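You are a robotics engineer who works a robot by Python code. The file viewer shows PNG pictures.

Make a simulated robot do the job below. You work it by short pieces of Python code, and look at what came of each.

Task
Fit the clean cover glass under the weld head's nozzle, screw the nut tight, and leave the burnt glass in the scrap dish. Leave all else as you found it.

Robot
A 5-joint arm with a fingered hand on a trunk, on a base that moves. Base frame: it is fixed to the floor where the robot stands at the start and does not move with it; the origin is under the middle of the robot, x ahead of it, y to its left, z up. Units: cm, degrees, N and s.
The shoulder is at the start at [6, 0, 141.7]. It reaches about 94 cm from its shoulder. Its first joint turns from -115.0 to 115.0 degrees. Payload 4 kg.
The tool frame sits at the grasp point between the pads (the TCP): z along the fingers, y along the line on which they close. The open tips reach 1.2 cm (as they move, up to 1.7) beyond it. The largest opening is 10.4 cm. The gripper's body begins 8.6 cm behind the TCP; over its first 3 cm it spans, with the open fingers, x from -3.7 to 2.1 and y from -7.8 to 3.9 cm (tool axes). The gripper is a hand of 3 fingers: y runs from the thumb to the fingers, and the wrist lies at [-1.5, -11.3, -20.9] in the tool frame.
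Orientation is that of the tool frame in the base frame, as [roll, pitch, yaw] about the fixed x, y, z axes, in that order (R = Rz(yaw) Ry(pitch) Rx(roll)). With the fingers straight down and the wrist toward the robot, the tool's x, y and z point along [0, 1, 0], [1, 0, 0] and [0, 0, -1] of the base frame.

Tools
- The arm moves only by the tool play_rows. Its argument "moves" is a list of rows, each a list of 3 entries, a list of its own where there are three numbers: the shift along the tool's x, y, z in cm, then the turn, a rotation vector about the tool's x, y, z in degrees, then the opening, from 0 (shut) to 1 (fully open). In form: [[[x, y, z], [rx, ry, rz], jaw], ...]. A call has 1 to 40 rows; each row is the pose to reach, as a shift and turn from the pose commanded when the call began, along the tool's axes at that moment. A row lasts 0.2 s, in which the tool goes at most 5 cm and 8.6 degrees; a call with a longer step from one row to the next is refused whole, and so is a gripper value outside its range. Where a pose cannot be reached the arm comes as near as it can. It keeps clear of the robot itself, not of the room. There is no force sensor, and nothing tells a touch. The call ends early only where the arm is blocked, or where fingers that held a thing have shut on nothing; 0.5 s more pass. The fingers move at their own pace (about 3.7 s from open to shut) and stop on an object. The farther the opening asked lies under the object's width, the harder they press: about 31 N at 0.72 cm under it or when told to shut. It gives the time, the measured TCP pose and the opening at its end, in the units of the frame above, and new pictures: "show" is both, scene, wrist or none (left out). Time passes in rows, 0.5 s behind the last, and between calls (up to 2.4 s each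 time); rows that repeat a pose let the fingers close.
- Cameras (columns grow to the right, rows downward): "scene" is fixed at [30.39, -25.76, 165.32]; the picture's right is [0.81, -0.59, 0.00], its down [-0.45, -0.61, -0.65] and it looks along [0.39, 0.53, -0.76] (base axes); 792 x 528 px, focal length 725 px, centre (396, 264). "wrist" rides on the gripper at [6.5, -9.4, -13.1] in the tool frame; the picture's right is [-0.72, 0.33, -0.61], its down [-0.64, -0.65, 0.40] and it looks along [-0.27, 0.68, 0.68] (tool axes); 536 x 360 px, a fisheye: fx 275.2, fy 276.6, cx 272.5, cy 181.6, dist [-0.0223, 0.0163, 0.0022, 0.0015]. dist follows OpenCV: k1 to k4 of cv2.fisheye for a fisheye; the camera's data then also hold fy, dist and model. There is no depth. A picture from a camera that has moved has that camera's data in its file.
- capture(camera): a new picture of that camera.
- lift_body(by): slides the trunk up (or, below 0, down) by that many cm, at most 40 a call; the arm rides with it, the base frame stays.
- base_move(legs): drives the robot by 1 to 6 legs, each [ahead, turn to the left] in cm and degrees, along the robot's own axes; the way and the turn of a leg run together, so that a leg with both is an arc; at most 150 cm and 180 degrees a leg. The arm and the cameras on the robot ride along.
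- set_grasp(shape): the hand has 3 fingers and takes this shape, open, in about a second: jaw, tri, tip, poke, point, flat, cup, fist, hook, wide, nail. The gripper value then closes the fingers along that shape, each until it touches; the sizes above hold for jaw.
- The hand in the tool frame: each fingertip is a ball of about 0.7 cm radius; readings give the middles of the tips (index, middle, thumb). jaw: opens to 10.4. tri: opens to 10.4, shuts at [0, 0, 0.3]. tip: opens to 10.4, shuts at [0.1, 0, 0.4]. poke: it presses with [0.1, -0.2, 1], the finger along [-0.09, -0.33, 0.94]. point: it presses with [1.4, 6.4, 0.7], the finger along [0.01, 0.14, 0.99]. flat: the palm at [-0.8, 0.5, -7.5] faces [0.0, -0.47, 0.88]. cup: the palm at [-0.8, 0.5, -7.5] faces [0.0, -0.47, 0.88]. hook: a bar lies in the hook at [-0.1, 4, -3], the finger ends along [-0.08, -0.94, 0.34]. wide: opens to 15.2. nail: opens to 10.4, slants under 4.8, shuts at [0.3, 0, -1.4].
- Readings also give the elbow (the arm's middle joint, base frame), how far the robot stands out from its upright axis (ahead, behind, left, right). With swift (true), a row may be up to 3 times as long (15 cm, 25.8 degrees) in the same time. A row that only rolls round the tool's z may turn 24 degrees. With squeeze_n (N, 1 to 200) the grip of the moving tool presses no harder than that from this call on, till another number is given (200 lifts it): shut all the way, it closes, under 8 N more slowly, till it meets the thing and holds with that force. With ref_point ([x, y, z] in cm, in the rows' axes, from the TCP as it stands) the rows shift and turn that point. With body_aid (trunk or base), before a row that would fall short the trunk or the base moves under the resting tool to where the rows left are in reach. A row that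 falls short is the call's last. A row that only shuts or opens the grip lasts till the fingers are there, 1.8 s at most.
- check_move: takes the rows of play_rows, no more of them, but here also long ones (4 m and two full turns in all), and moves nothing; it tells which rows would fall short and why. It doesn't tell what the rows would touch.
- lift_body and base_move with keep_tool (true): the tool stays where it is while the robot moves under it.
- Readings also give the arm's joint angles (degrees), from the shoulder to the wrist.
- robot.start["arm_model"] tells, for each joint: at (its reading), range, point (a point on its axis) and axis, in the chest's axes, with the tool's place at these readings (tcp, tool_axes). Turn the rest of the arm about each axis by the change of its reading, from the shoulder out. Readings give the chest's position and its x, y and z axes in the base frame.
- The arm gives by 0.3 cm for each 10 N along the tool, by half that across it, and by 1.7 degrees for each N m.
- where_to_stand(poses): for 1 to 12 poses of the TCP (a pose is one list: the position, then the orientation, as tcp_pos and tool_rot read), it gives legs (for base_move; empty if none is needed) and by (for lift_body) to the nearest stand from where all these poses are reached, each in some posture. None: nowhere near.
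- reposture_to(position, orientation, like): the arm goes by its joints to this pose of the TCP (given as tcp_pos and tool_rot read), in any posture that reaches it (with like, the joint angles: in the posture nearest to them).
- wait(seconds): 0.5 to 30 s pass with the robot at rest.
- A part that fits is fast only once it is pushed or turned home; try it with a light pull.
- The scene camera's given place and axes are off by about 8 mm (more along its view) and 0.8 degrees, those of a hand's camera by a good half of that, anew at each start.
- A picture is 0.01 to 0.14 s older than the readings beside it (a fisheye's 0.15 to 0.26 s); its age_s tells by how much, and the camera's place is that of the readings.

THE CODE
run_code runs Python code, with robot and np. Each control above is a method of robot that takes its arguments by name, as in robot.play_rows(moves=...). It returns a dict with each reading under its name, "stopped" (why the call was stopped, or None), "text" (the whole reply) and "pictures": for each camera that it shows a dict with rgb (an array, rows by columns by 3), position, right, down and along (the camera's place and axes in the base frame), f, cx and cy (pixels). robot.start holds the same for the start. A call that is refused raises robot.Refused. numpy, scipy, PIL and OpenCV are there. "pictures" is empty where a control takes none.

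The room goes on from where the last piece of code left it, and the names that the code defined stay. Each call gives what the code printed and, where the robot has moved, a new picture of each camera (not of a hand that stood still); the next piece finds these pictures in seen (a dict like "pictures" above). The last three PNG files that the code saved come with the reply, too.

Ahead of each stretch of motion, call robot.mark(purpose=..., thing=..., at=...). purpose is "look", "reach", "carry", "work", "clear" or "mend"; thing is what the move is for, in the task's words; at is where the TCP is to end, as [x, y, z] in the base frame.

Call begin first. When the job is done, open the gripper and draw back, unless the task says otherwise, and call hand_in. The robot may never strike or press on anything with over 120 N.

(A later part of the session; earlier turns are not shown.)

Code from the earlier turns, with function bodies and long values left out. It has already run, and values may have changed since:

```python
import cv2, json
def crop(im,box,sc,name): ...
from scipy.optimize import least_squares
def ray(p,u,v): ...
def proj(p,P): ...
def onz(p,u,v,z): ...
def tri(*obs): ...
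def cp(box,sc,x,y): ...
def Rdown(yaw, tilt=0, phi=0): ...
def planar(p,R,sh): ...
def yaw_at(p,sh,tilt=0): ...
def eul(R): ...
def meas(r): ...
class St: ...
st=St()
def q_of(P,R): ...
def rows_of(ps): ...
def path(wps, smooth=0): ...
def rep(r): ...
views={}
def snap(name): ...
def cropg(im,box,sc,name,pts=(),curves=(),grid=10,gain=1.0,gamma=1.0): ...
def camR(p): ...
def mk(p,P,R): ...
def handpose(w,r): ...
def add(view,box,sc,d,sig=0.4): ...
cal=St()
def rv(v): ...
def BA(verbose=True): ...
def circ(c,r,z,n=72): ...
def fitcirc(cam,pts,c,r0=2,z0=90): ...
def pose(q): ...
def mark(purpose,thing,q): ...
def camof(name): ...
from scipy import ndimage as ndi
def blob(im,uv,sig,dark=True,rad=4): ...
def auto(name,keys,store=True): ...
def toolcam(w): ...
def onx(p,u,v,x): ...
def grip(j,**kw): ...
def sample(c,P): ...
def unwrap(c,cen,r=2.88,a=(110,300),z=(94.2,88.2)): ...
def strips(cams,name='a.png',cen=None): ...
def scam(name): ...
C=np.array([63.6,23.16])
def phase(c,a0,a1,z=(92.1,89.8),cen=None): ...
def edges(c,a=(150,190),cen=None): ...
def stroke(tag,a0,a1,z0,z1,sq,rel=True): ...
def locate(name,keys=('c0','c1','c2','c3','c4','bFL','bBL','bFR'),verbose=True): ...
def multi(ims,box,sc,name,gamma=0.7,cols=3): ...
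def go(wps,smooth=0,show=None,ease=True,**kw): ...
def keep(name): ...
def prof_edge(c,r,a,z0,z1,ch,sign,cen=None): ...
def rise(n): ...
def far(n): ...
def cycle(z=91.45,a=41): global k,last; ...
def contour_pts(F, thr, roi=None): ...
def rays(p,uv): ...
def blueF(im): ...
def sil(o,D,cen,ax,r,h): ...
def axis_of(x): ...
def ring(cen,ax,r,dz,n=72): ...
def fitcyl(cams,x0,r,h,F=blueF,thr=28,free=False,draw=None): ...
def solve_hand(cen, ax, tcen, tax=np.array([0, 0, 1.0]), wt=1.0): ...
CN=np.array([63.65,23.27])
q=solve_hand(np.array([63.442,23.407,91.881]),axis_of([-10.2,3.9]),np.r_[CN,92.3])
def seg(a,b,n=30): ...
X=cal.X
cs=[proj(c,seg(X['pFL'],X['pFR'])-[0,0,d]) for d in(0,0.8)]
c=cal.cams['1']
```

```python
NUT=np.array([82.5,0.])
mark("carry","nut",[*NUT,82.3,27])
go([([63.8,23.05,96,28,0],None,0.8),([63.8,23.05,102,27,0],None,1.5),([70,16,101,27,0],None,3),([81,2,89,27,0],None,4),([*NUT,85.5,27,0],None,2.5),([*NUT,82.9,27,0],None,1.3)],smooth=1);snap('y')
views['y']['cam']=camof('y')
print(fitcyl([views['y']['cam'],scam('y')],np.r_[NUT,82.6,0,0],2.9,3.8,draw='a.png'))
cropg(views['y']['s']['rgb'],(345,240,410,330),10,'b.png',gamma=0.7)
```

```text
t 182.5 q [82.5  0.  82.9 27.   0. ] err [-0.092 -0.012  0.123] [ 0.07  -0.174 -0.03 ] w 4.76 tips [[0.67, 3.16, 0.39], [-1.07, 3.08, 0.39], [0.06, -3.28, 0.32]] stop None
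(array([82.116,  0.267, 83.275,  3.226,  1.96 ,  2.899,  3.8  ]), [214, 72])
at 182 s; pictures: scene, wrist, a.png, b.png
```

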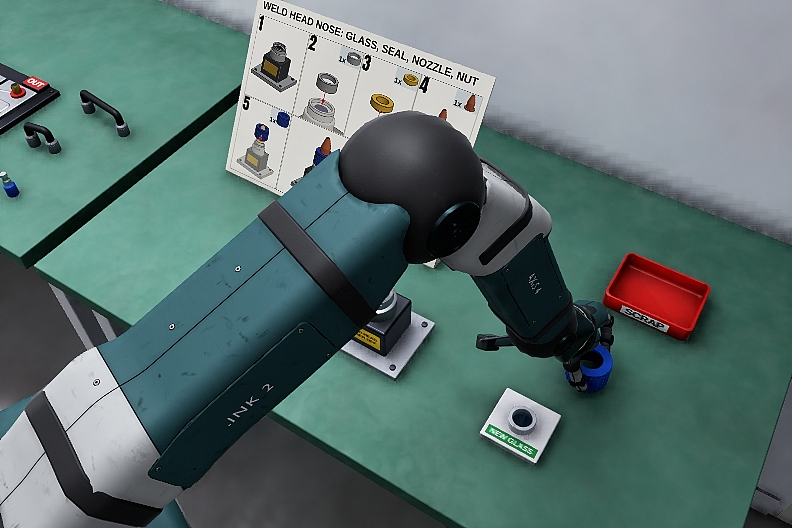

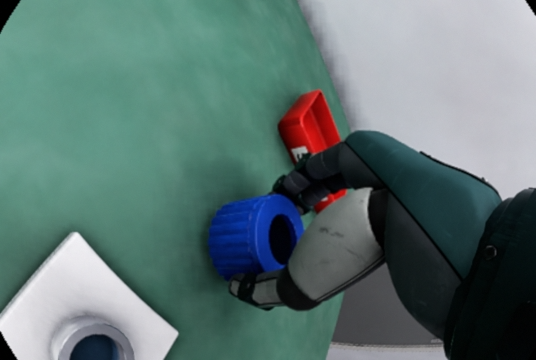

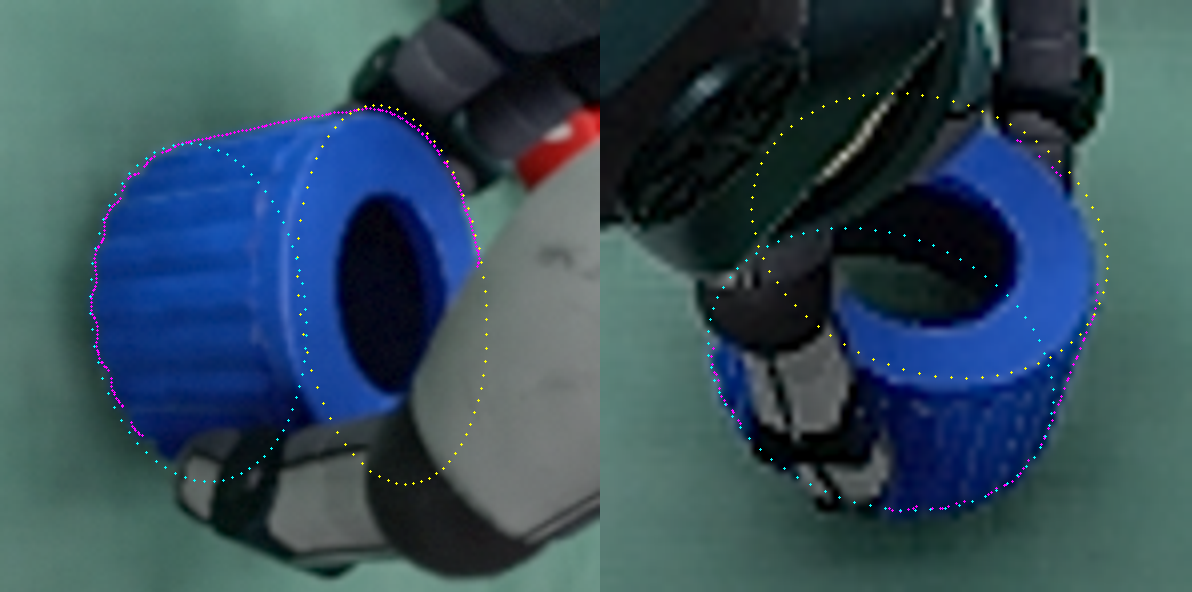

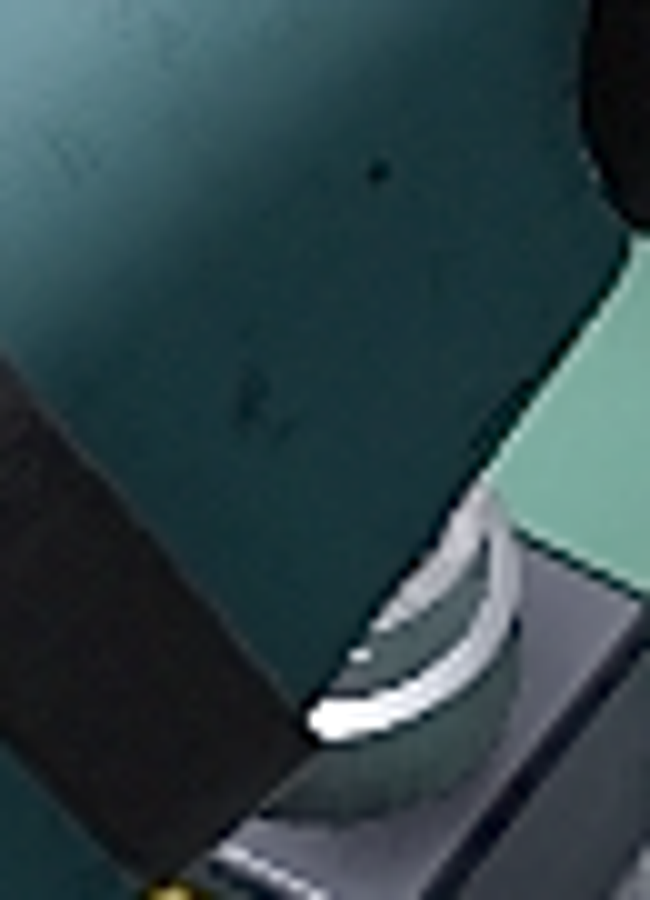

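```python
go([([*NUT,82.05,27,0],None,0.45)]);snap('z')
mark("clear","nut",[*NUT,82.05,27])
grip(0.68);snap('z2')
multi([views[n]['w']['rgb'] for n in['y','z','z2']],(190,175,320,305),3,'a.png')
c=camof('z2')
cropg(c['rgb'],(0,215,200,360),6,'b.png',pts=[proj(c,cal.X[k]) for k in('gBL','gBR','gFL','g')])
multi([views[n]['s']['rgb'] for n in['y','z','z2']],(555,325,625,405),6,'c.png')
```

```text
t 183.4 q [82.5   0.   82.05 27.    0.  ] err [-0.162  0.058  0.153] [ 0.07  -0.174 -0.03 ] w 4.76 tips [[0.67, 3.16, 0.39], [-1.07, 3.08, 0.39], [0.06, -3.28, 0.32]] stop None
t 184.4 q [82.5   0.   82.05 27.    0.  ] err [-0.152  0.058  0.133] [ 0.07  -0.174 -0.03 ] w 7.1 tips [[0.53, 4.2, 0.46], [-1.09, 4.11, 0.4], [0.09, -4.42, 0.3]] stop None
at 184 s; pictures: scene, wrist, a.png, b.png, c.png
```

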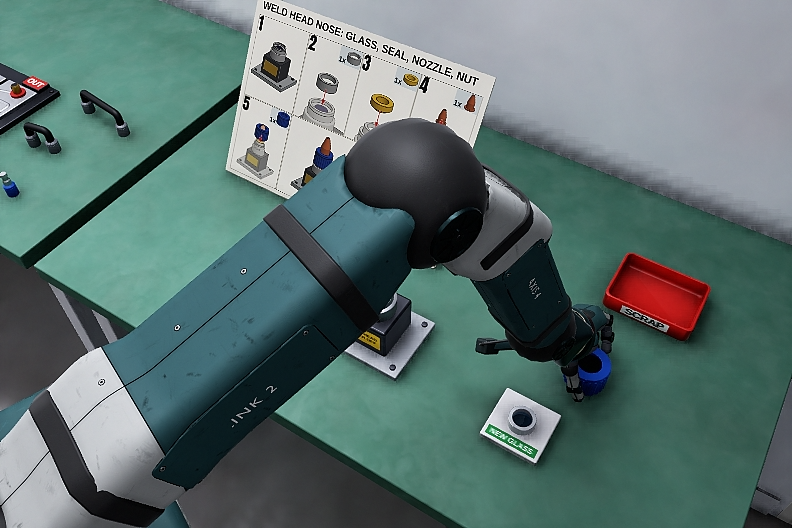

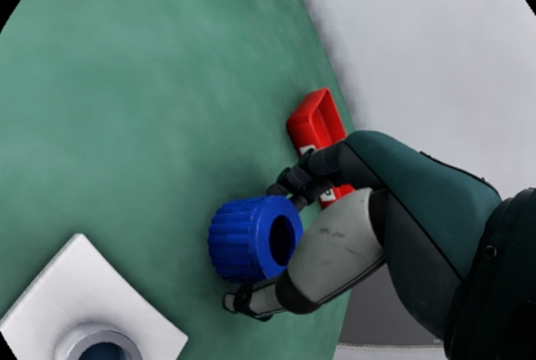

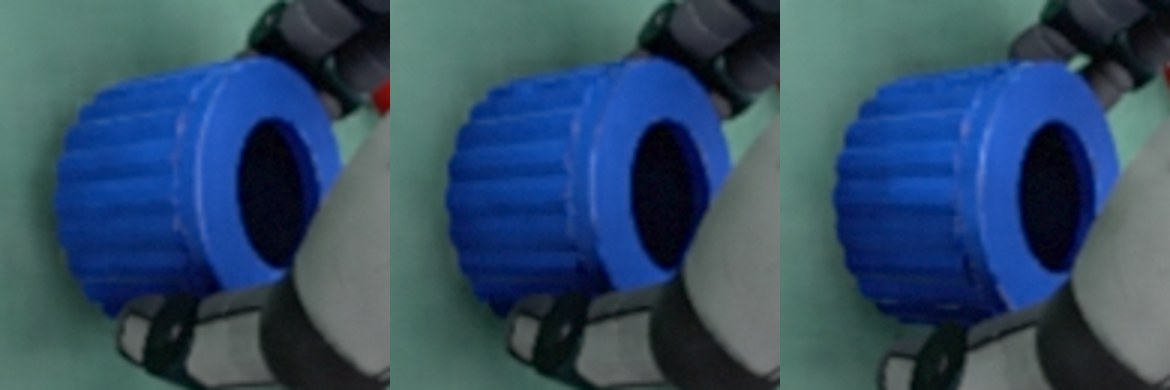

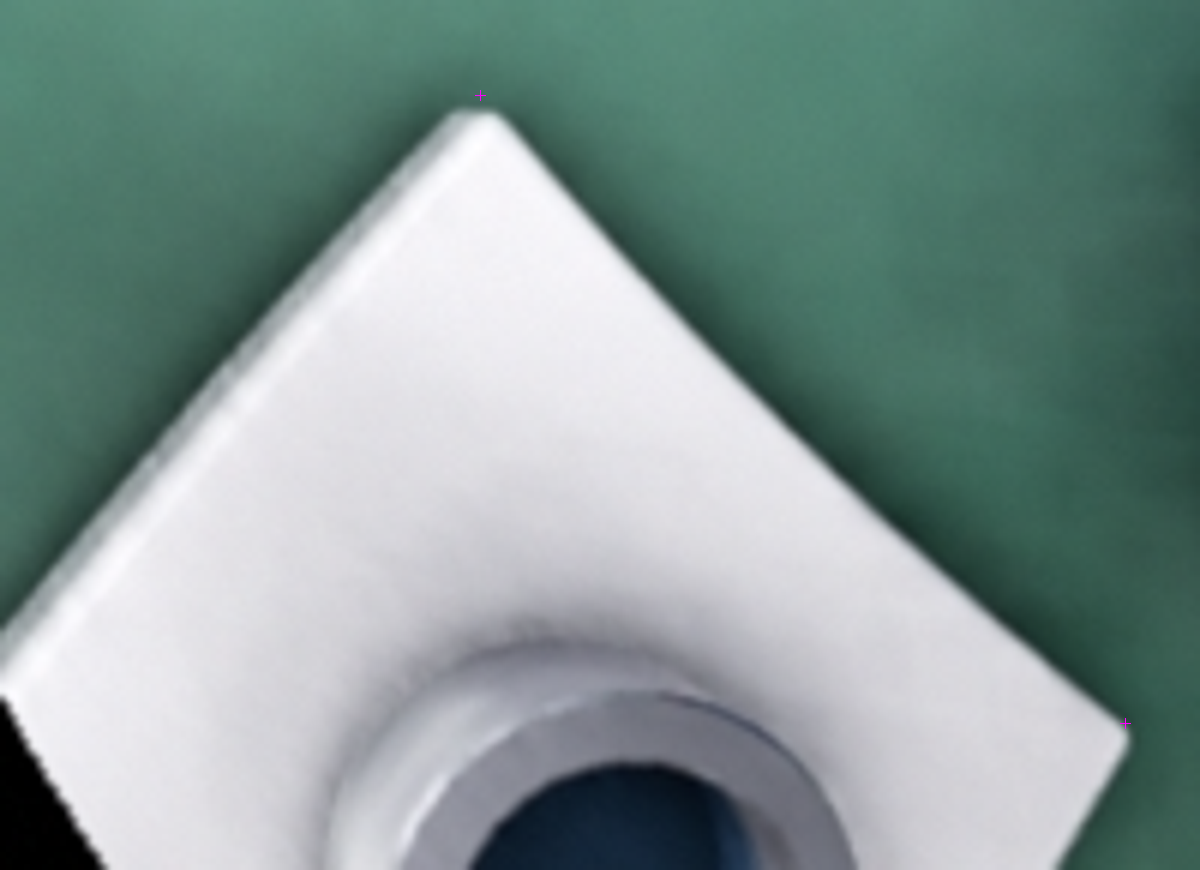

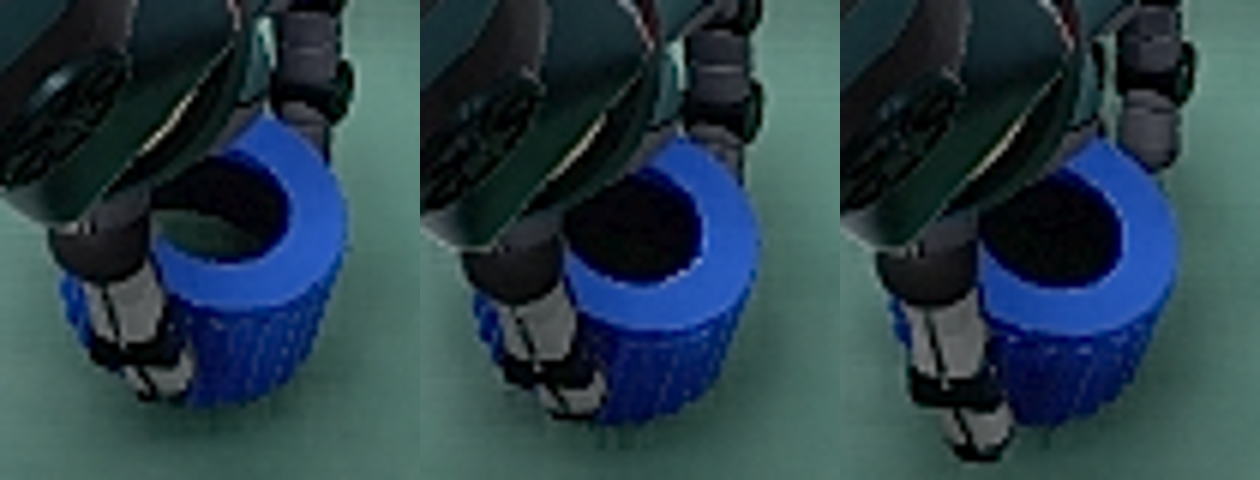

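```python
mark("reach","nozzle",[*C,93.7,0])
go([([*NUT,87,27,0],None,2.5),([77,7,97,15,0],0.62,4),([67,19,102,2,0],0.52,4),([*C,100.5,0,0],0.5,2.5)],smooth=1);snap('A');locate('A')
c=views['A']['cam']
cropg(c['rgb'],(110,210,260,330),8,'a.png',gamma=0.7)
cropg(views['A']['s']['rgb'],(345,240,410,330),10,'b.png',gamma=0.7)
```

```text
t 187.7 q [ 63.6   23.16 100.5    0.     0.  ] err [ 0.103  0.142 -0.09 ] [ 0.222 -0.225 -0.026] w 5.17 tips [[0.62, 3.34, 0.36], [-1.17, 3.33, 0.43], [0.02, -3.4, 0.32]] stop None
A ['c0', 'c1', 'c2', 'c3', 'c4', 'bFL', 'bBL', 'bFR'] cost 2.7 G at [ 63.783  23.101 100.458]
at 188 s; pictures: scene, wrist, a.png, b.png
```

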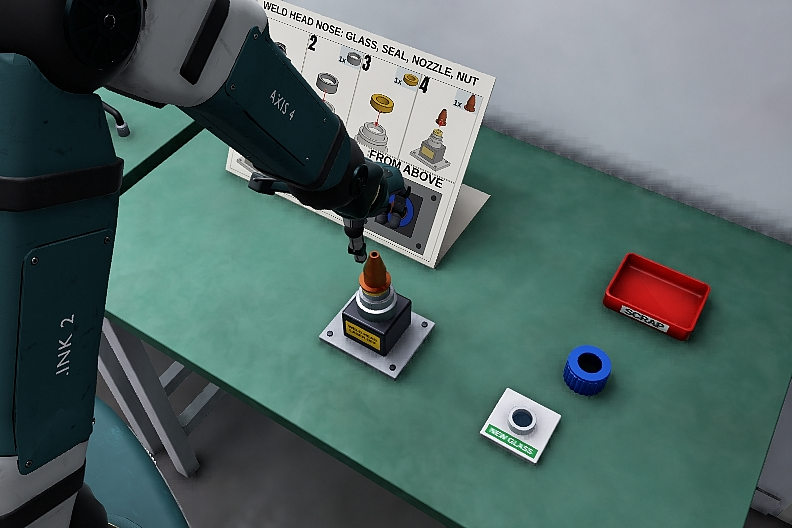

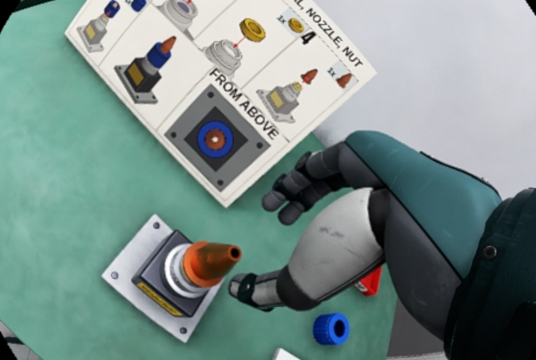

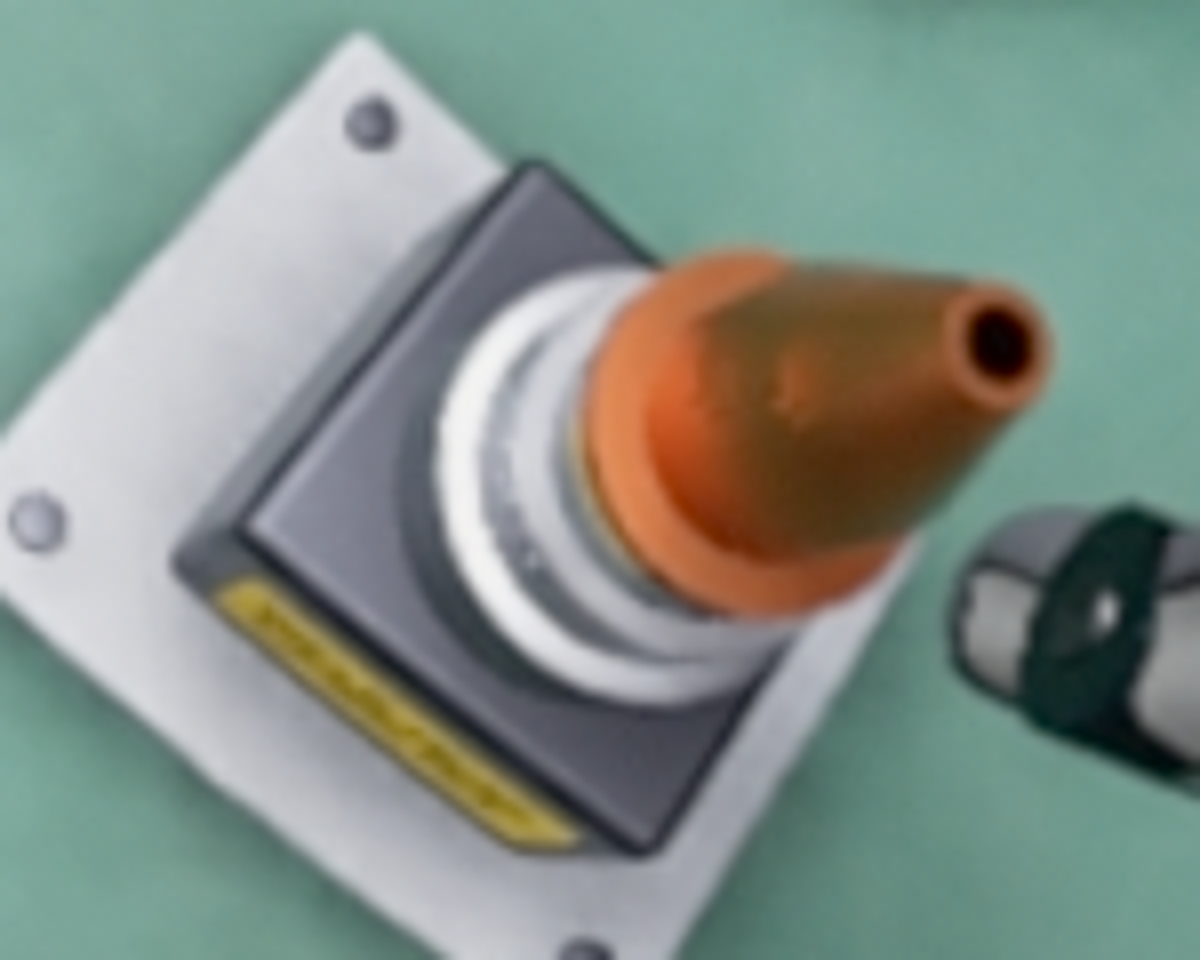

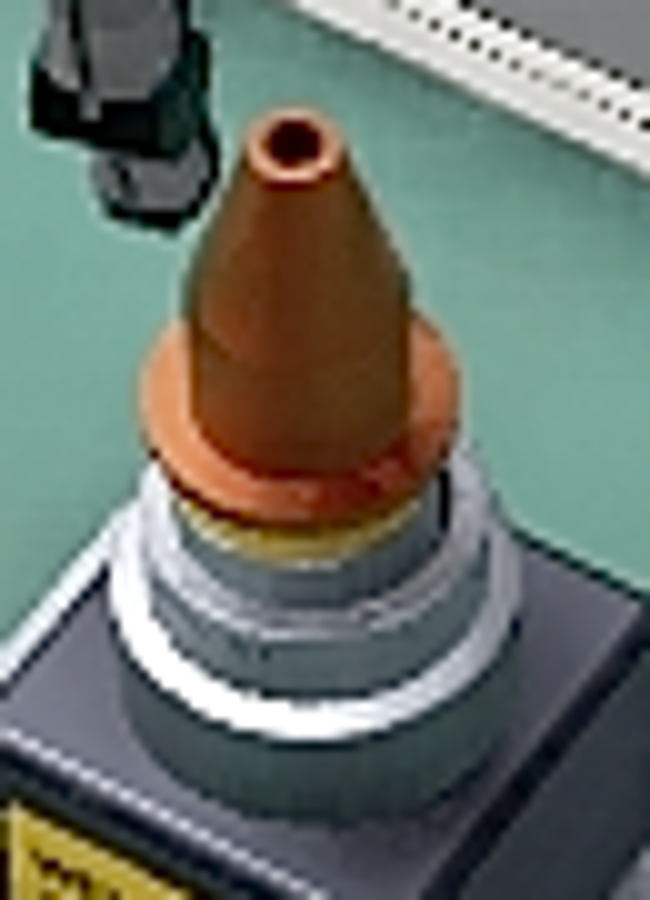

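```python
def fitc(sets,z0=90,r0=2,z=None,r=None,c=None):
    data=[(cam['position'],rays(cam,np.array(uv,float))) for cam,uv in sets]
    def pts(zz): return np.vstack([o+D*((zz-o[2])/D[:,2])[:,None] for o,D in data])[:,:2]
    def un(x): return (x[:2] if c is None else np.array(c)),(x[2] if z is None else z),(x[3] if r is None else r)
    def f(x):
        cc,zz,rr=un(x);return np.linalg.norm(pts(zz)-cc,axis=1)-rr
    o=least_squares(f,np.r_[pts(z0 if z is None else z).mean(0),z0,r0],loss='soft_l1',f_scale=0.04);cc,zz,rr=un(o.x)
    return np.r_[cc,zz,rr,np.sqrt(np.mean(o.fun**2))]
cw=views['A']['cam'];cs_=scam('A')
Wp=lambda L:[cp((110,210),8,*p) for p in L];Sp=lambda L:[cp((345,240),10,*p) for p in L]
print('flange',fitc([(cw,Wp([(780,253),(720,250),(650,285),(600,360),(587,440),(610,520),(670,590),(760,618),(850,595)])),(cs_,Sp([(180,322),(150,355),(140,400),(165,465),(230,507),(300,516),(380,497),(440,450),(459,390),(445,345),(415,315)]))],92))
print('base',fitc([(cw,Wp([(690,320),(655,375),(645,430),(670,500),(730,550),(800,560)])),(cs_,Sp([(190,400),(215,450),(300,480),(380,452),(408,400)]))],92))
print('shoulder',fitc([(cw,Wp([(620,268),(540,285),(470,350),(438,450),(455,560),(520,655),(600,698),(680,700),(760,665)])),(cs_,Sp([(120,530),(108,590),(135,665),(210,722),(310,742),(410,718),(490,660),(520,580)]))],89))
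print('tip',tri((cw,*Wp([(997,345)])[0]),(cs_,*Sp([(293,143)])[0])))
print('cone start',fitc([(cs_,Sp([(186,295),(200,335),(240,362),(300,372),(360,358),(408,290)]))],94,c=(63.55,23.25)))
print('seal bottom',fitc([(cs_,Sp([(180,505),(230,547),(300,562),(370,545),(415,510)]))],91,c=(63.6,23.22)))
print('neck top',fitc([(cs_,Sp([(138,510),(165,585),(230,630),(310,642),(400,617),(470,565),(490,510)]))],90,c=(63.63,23.22)))
```

```text
flange [63.513 23.32  92.357  2.082  0.047]
base [63.528 23.314 92.387  1.459  0.019]
shoulder [63.581 23.223 88.509  2.786  0.029]
tip (array([63.558, 23.294, 97.363]), [0.01, 0.01])
cone start [63.55  23.25  94.62   1.449  0.028]
seal bottom [63.6   23.22  91.347  1.943  0.08 ]
neck top [63.63  23.22  90.104  2.359  0.04 ]
at 188 s; pictures: none, as the robot has not moved
```

```python
go([([63.35,23.33,93.6,0,0],0.42,1.8)]);snap('B');locate('B')
P,R=views['B']['H'];print(R.T@(np.array([63.53,23.31,93.6])-P))
cw=views['B']['cam']
cropg(cw['rgb'],(160,175,320,315),7,'a.png',gamma=0.7,curves=[proj(cw,circ((63.52,23.32),2.08,92.37)),proj(cw,circ((63.58,23.22),2.79,88.5))])
```

```text
t 189.0 q [63.35 23.33 93.6   0.    0.  ] err [ 0.074  0.083 -0.12 ] [ 0.313  0.044 -0.13 ] w 4.36 tips [[0.59, 2.9, 0.34], [-1.11, 2.95, 0.38], [0.1, -2.93, 0.34]] stop None
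B ['c0', 'c1', 'c2', 'c3', 'c4', 'bFL', 'bBL'] cost 2.5 G at [63.532 23.364 93.662]
[-0.168 -0.026  0.382]
at 189 s; pictures: scene, wrist, a.png
```

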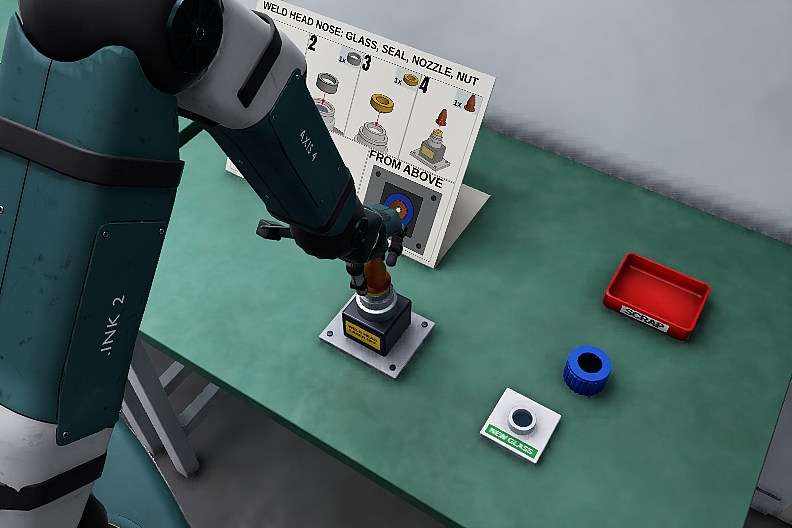

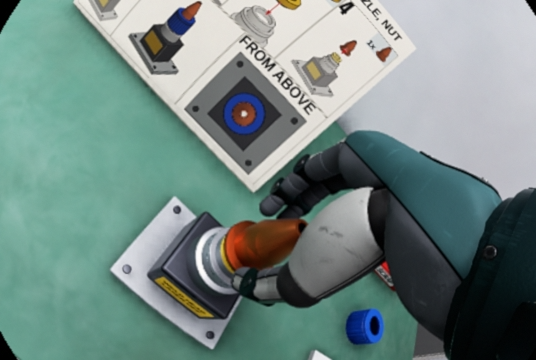

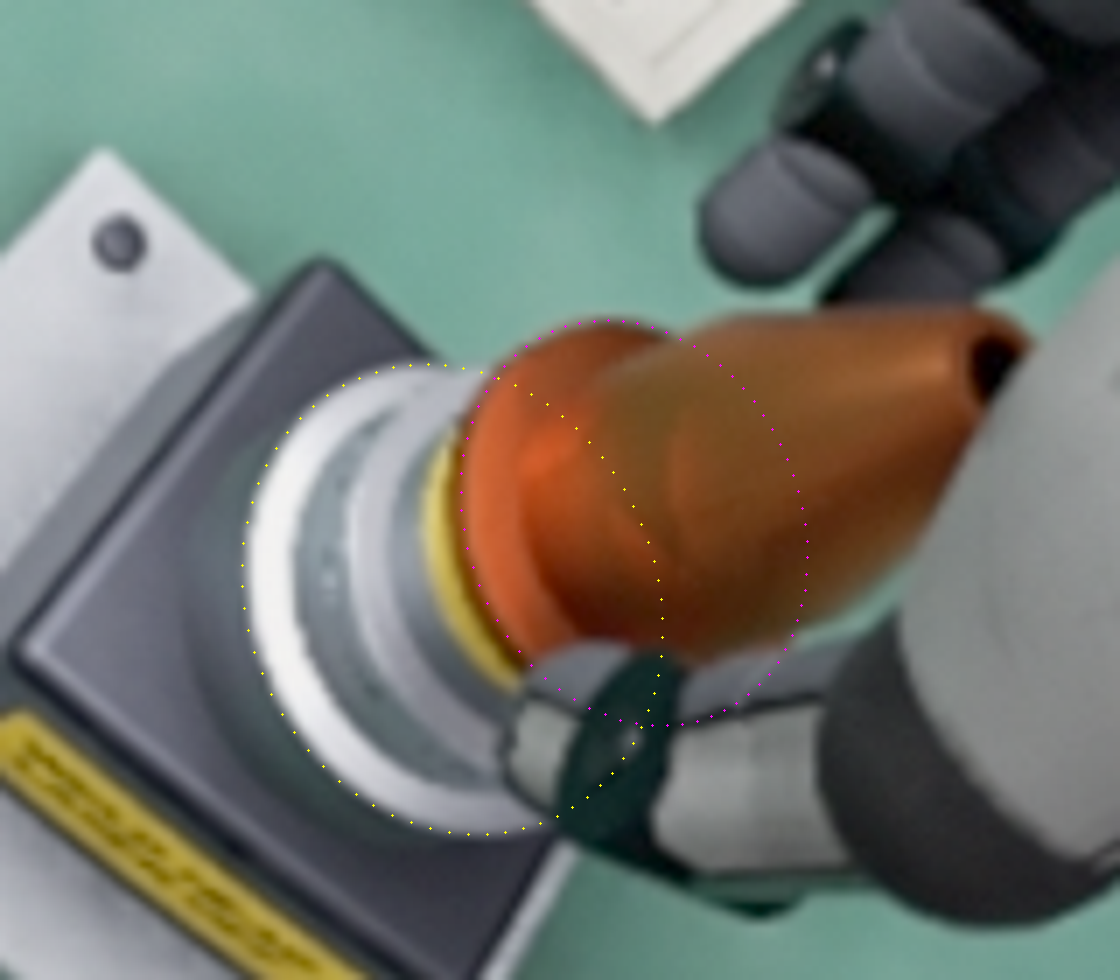

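```python
grip(0.0,squeeze_n=9);snap('C');locate('C')
NOZ=np.array([80.,9.])
mark("carry","nozzle",[*NOZ,82.2,0])
go([([63.35,23.33,94.4,0,0],None,0.4),([63.35,23.33,96.4,0,0],None,1)]);snap('D');locate('D')
multi([views[n]['w']['rgb'] for n in['B','C','D']],(170,190,320,310),4,'a.png',cols=2)
multi([views[n]['s']['rgb'] for n in['B','C','D']],(345,240,410,330),6,'b.png')
```

```text
t 190.6 q [63.35 23.33 93.6   0.    0.  ] err [ 0.034  0.033 -0.11 ] [ 0.313  0.044 -0.13 ] w 2.23 tips [[0.63, 1.71, 0.38], [-1.06, 1.8, 0.34], [-0.09, -2.1, 0.28]] stop None
C ['c0', 'c1', 'c2', 'c3', 'c4', 'bFL', 'bBL'] cost 1.5 G at [63.412 23.373 93.54 ]
t 192.1 q [63.35 23.33 96.4   0.    0.  ] err [ 0.184 -0.017  0.04 ] [ 0.358 -0.045 -0.13 ] w 2.23 tips [[0.63, 1.71, 0.38], [-1.06, 1.8, 0.34], [-0.09, -2.1, 0.28]] stop None
D ['c0', 'c1', 'c2', 'c3', 'c4', 'bFL', 'bBL', 'bFR'] cost 1.7 G at [63.618 23.413 96.468]
at 192 s; pictures: scene, wrist, a.png, b.png
```

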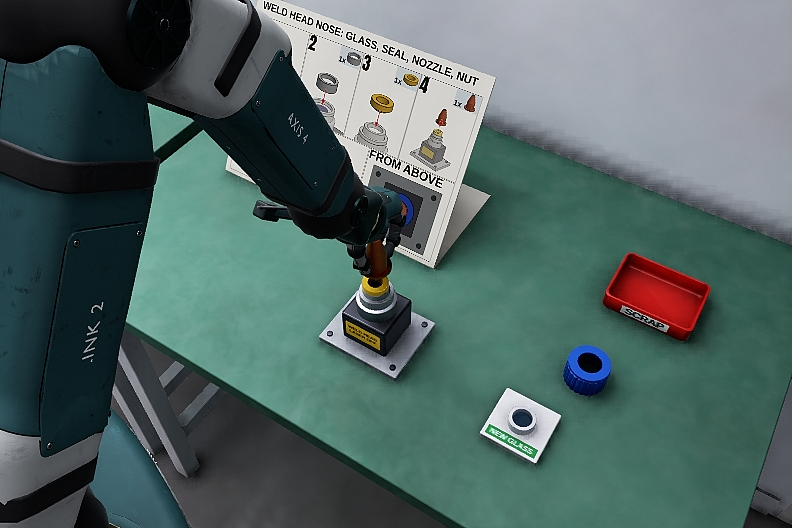

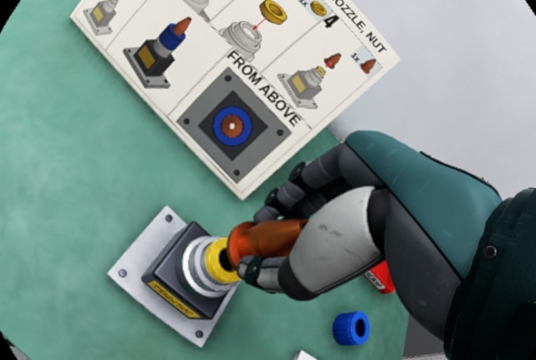

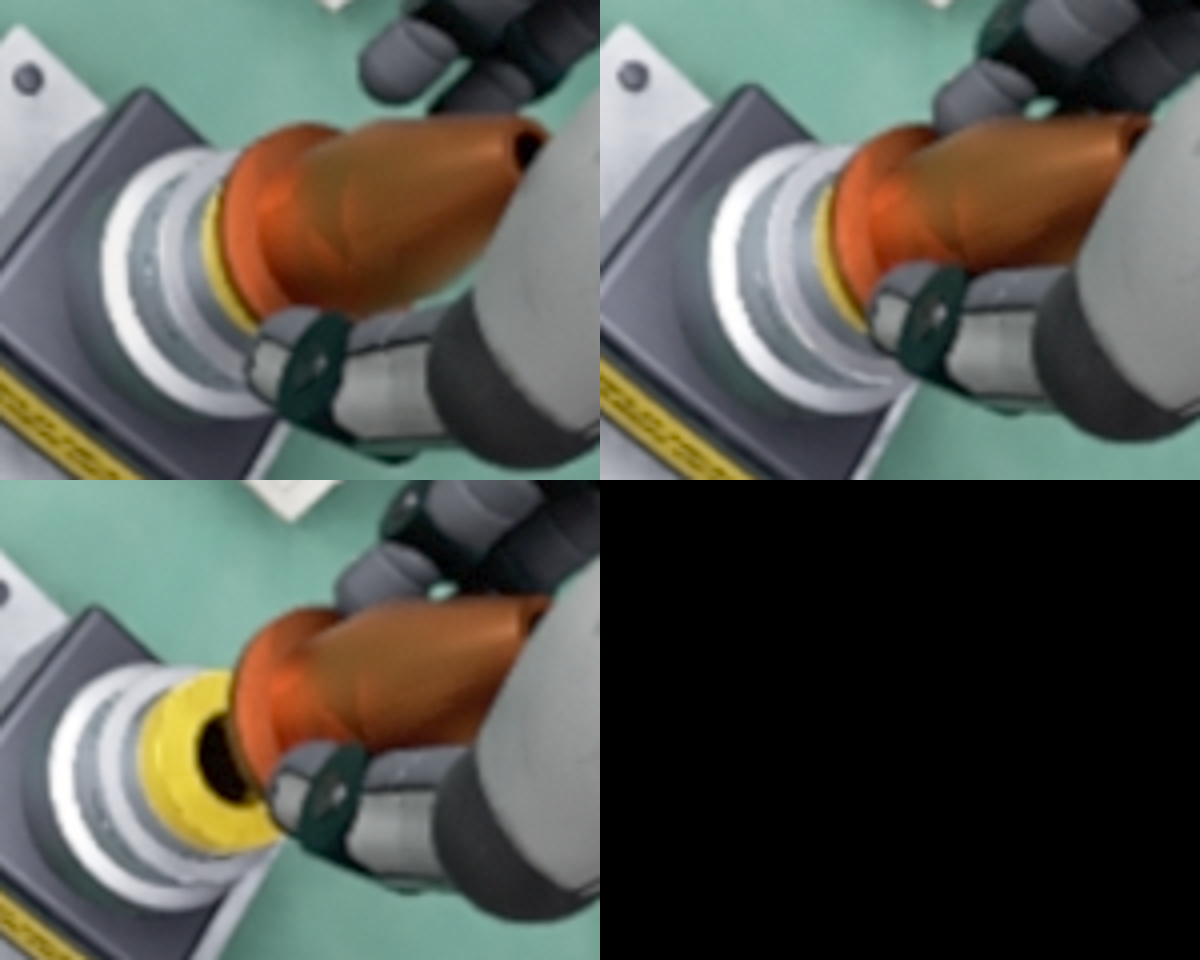

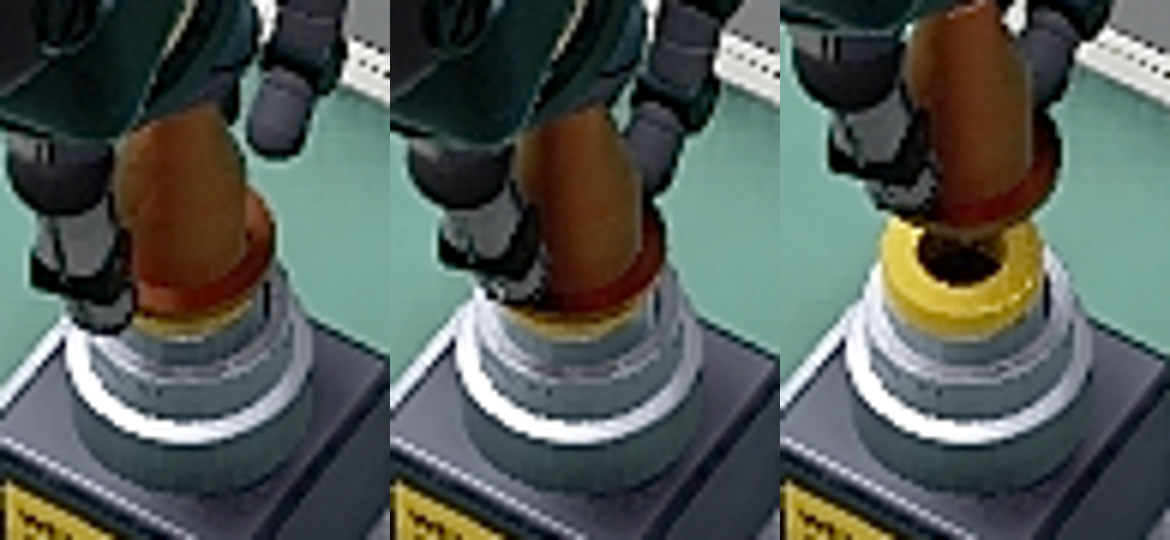

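```python
cw=views['D']['cam'];cs_=scam('D')
cropg(cw['rgb'],(195,210,275,295),12,'a.png',gamma=0.55)
cropg(cs_['rgb'],(352,250,402,305),19,'b.png',gamma=0.55)
cropg(views['b']['w']['rgb'],(170,30,235,100),14,'c.png')
```

```text
at 192 s; pictures: a.png, b.png, c.png
```

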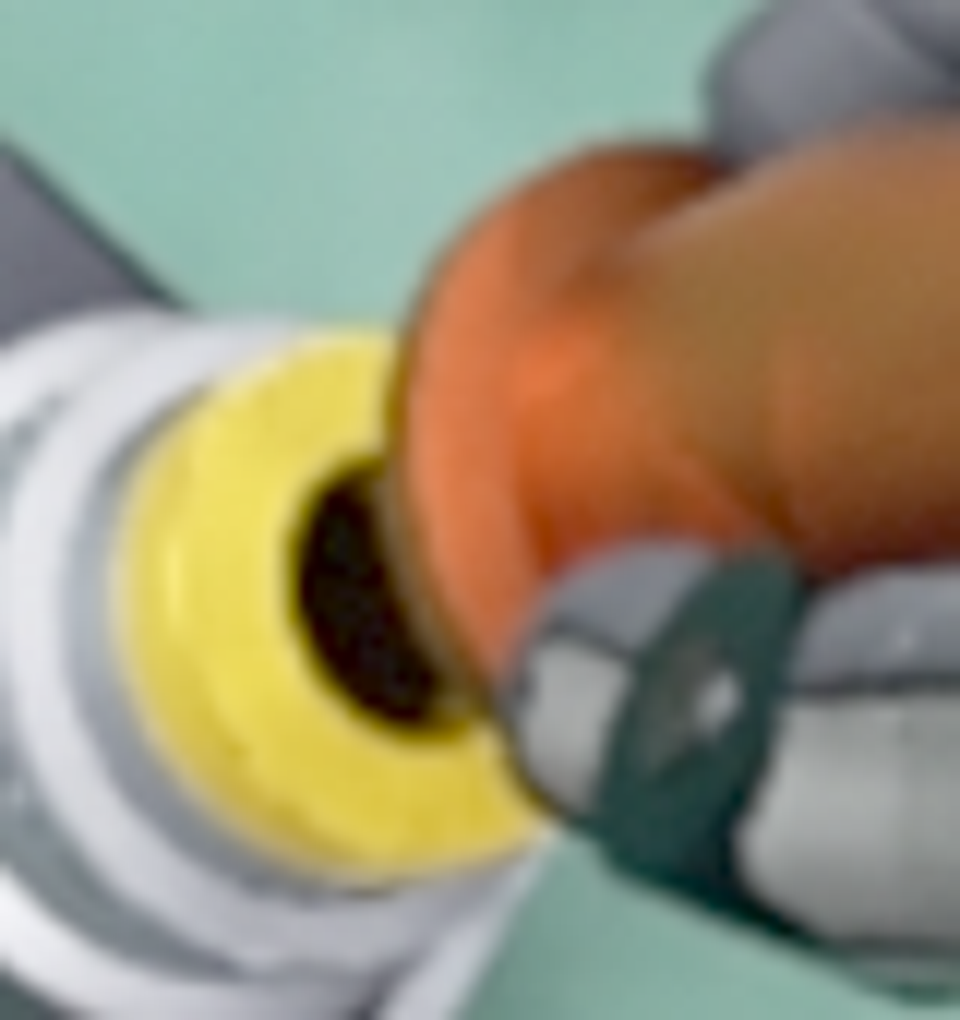

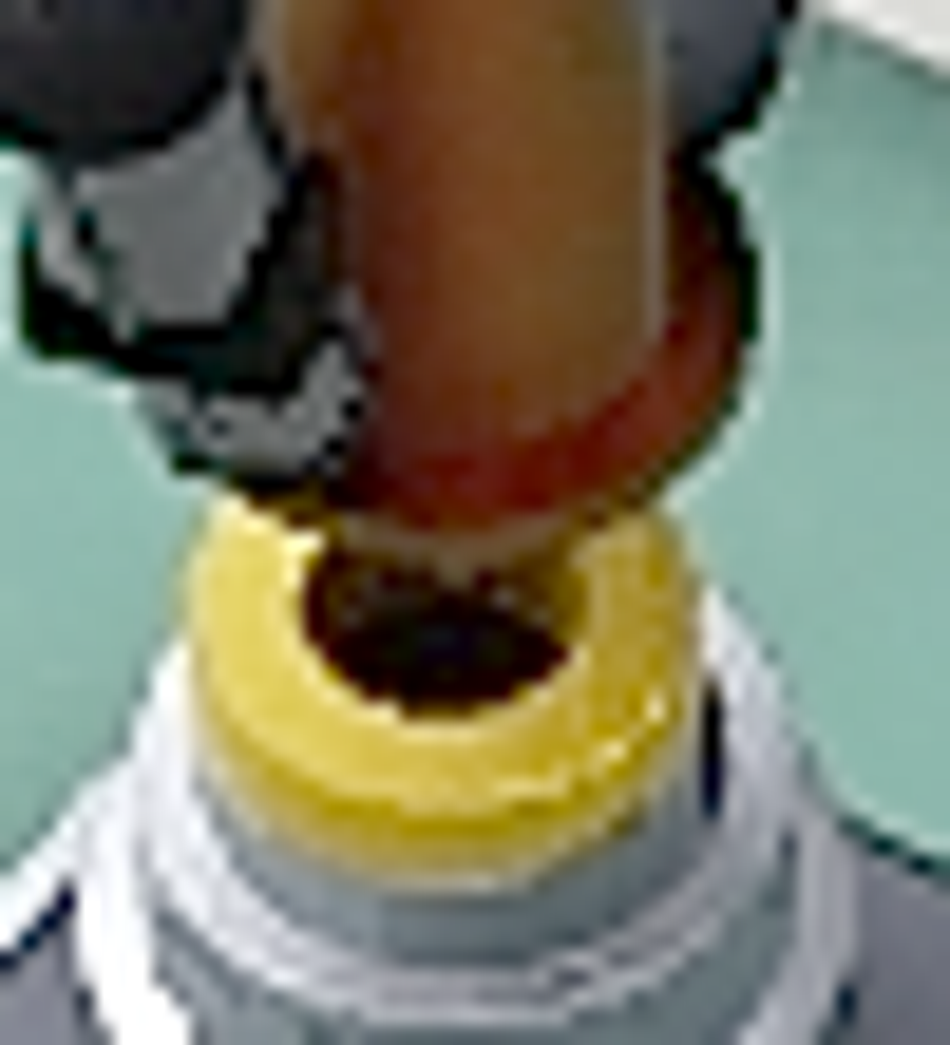

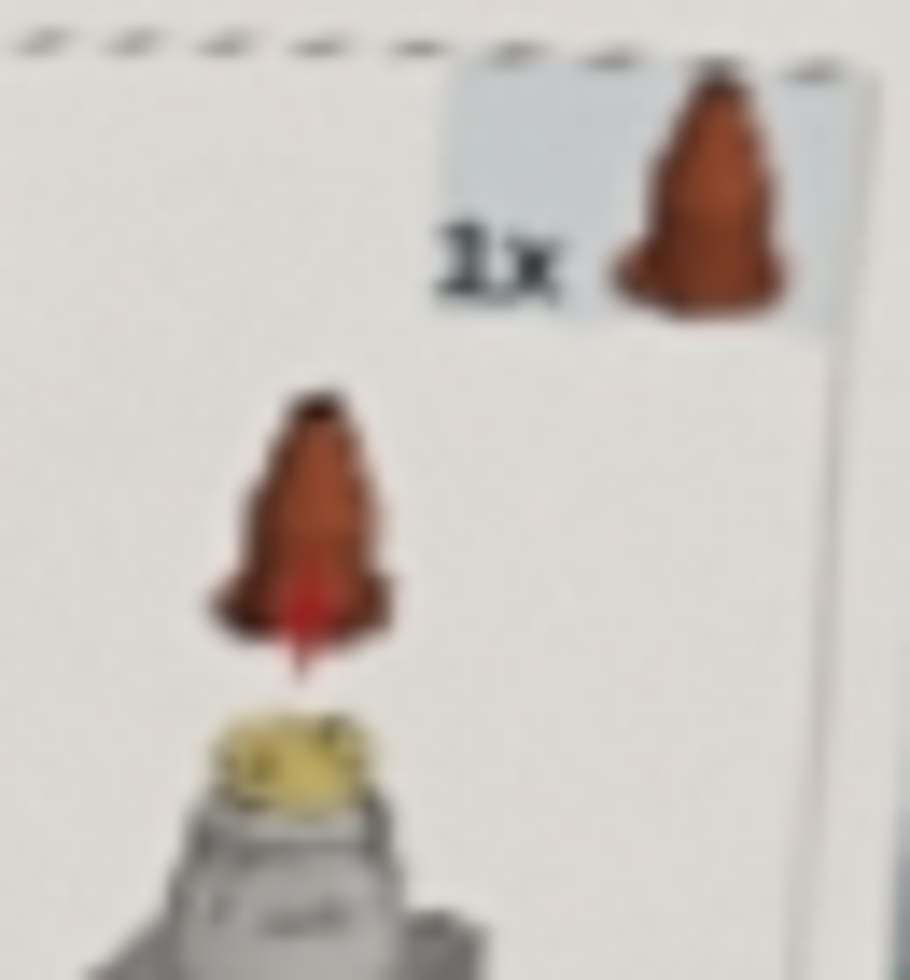

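```python
Wp=lambda L:[cp((195,210),12,*p) for p in L];Sp=lambda L:[cp((352,250),19,*p) for p in L]
print('seal hole',fitc([(cw,Wp([(370,452),(315,480),(283,560),(295,640),(345,710),(420,742),(470,725)])),(cs_,Sp([(320,548),(300,600),(330,675),(440,722),(545,680),(588,610),(570,550)]))],92))
print('seal top',fitc([(cw,Wp([(380,330),(290,345),(205,430),(172,560),(190,680),(260,790),(350,850),(450,860)])),(cs_,Sp([(225,495),(187,600),(220,710),(320,785),(450,808),(570,775),(660,705),(700,600),(660,505)]))],92))
print('seal bot',fitc([(cw,Wp([(135,480),(115,580),(135,700),(200,800),(300,870),(390,882)])),(cs_,Sp([(205,750),(290,850),(440,892),(580,850),(660,780)]))],91.3,r=1.83))
print('flange',fitc([(cw,Wp([(700,152),(620,148),(520,195),(440,290),(408,420),(425,560),(480,680)])),(cs_,Sp([(700,170),(745,260),(735,370),(660,465),(560,515),(460,528),(360,505)]))],95.3))
go([([67,20.5,97,0,0],None,3),([78,10.5,90,0,0],None,4),([*NOZ,85.5,0,0],None,2.5),([*NOZ,82.5,0,0],None,1.2)],smooth=1);snap('E')
```

```text
seal hole [63.555 23.255 91.92   0.985  0.028]
seal top [63.53  23.257 91.946  1.782  0.025]
seal bot [63.556 23.23  91.167  1.83   0.045]
flange [63.724 23.231 95.128  2.011  0.037]
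t 195.2 q [80.   9.  82.5  0.   0. ] err [-0.015 -0.059  0.1  ] [ 0.162 -0.484 -0.137] w 2.23 tips [[0.63, 1.71, 0.38], [-1.06, 1.8, 0.34], [-0.09, -2.1, 0.28]] stop None
at 195 s; pictures: scene, wrist
```

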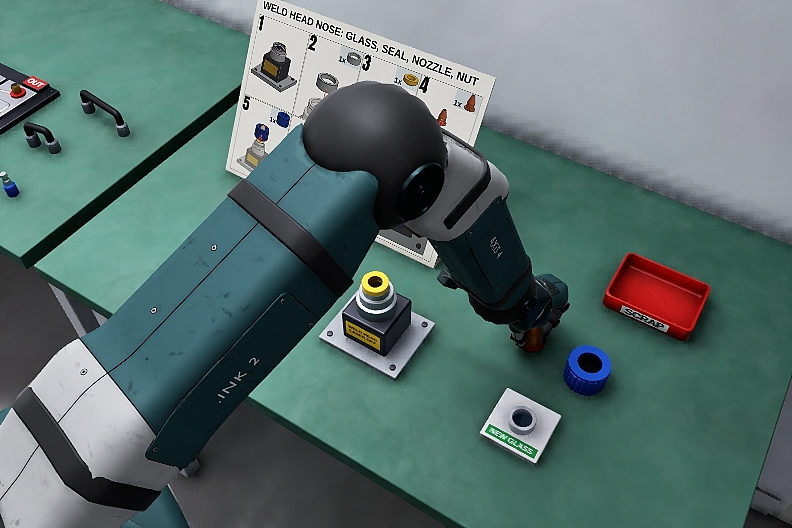

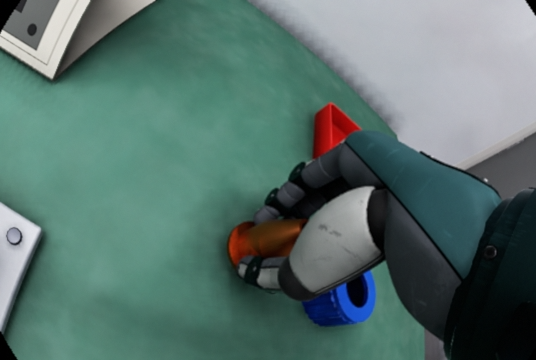

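```python
def shift(im0,im1,box):
    x0,y0,x1,y1=box;Y,X_=np.mgrid[y0:y1,x0:x1].astype(float)
    g0=ndi.gaussian_filter(im0.astype(float),(0.8,0.8,0));g1=ndi.gaussian_filter(im1.astype(float),(0.8,0.8,0));T=g0[y0:y1,x0:x1]
    m=14;xa,ya=max(0,x0-m),max(0,y0-m);res=cv2.matchTemplate(g1[ya:y1+m,xa:x1+m].astype(np.float32),T.astype(np.float32),cv2.TM_CCOEFF_NORMED);j,i=np.unravel_index(res.argmax(),res.shape)
    def f(x): return (np.stack([ndi.map_coordinates(g1[...,k_],[Y+x[1],X_+x[0]],order=1,mode='nearest') for k_ in range(3)],-1)*x[2]+x[3]-T).ravel()
    return least_squares(f,[i+xa-x0+0.01,j+ya-y0+0.01,1,0],loss='soft_l1',f_scale=5).x[:2]
def moved(a,b,sbox,wbox,P):
    d=shift(views[a]['s']['rgb'],views[b]['s']['rgb'],sbox);e=proj(cal.S,P+np.array([0,0,.5]))-proj(cal.S,P-np.array([0,0,.5]))
    print(a,b,'scene px',d,'dz',round(float(d@e/(e@e)),3),'in-hand px',shift(views[a]['w']['rgb'],views[b]['w']['rgb'],wbox))
go([([*NOZ,81.85,0,0],None,0.35)]);snap('F')
moved('E','F',(524,335,550,356),(224,218,256,250),np.r_[NOZ,81]);moved('E','F',(540,275,572,305),(2,222,28,250),np.r_[NOZ,90])
multi([views[n]['s']['rgb'] for n in['E','F']],(505,305,565,365),9,'a.png',cols=2,gamma=0.6)
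multi([views[n]['w']['rgb'] for n in['E','F']],(210,200,320,290),5,'b.png',cols=2,gamma=0.6)
```

```text
t 196.3 q [80.    9.   81.85  0.    0.  ] err [-0.045  0.021  0.19 ] [ 0.174 -0.583 -0.137] w 2.22 tips [[0.63, 1.71, 0.38], [-1.06, 1.8, 0.34], [-0.09, -2.1, 0.28]] stop None
E F scene px [-0.213  1.685] dz -0.41 in-hand px [ 0.682 -0.106]
E F scene px [-0.925  2.757] dz -0.613 in-hand px [-2.667 -1.669]
at 196 s; pictures: scene, wrist, a.png, b.png
```

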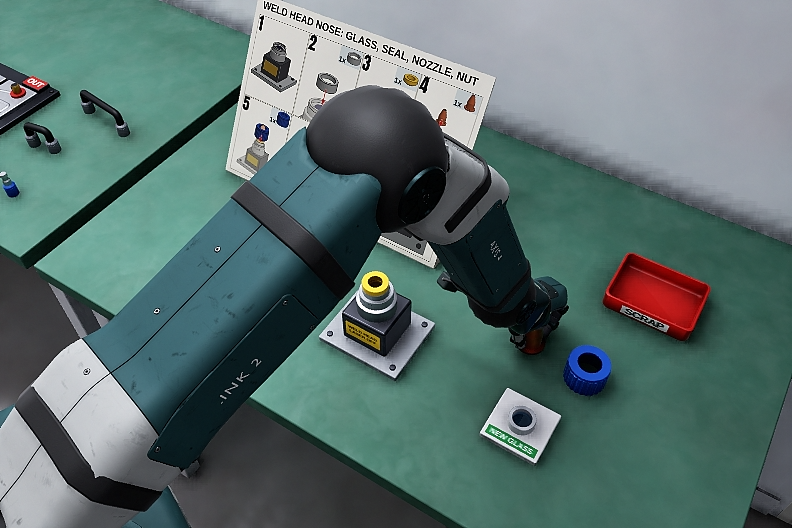

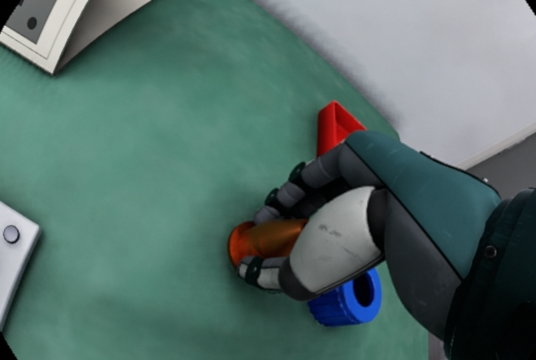

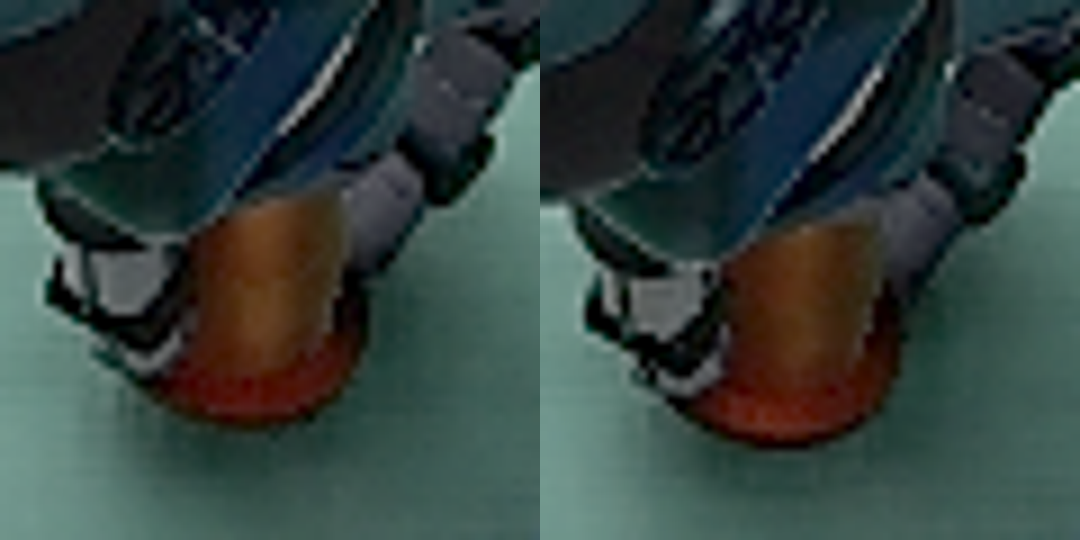

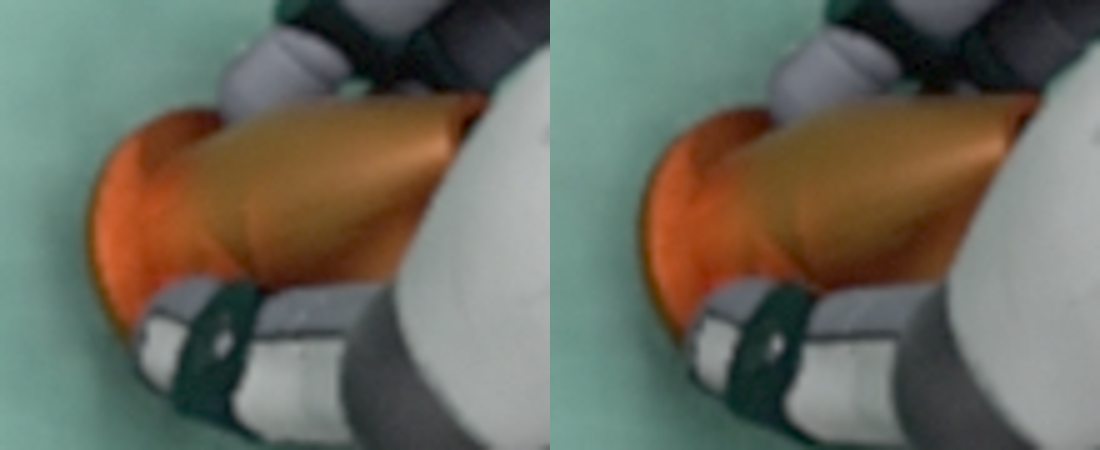

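```python
mark("clear","nozzle",[*NOZ,88,0])
grip(0.48);snap('G')
multi([views[n]['w']['rgb'] for n in['F','G']],(210,200,320,290),5,'b.png',cols=2,gamma=0.6)
```

```text
t 197.5 q [80.    9.   81.85  0.    0.  ] err [-0.035  0.011 -0.07 ] [ 0.162 -0.484 -0.137] w 4.83 tips [[0.59, 3.24, 0.42], [-1.11, 3.21, 0.35], [0.04, -3.4, 0.28]] stop None
at 198 s; pictures: scene, wrist, b.png
```

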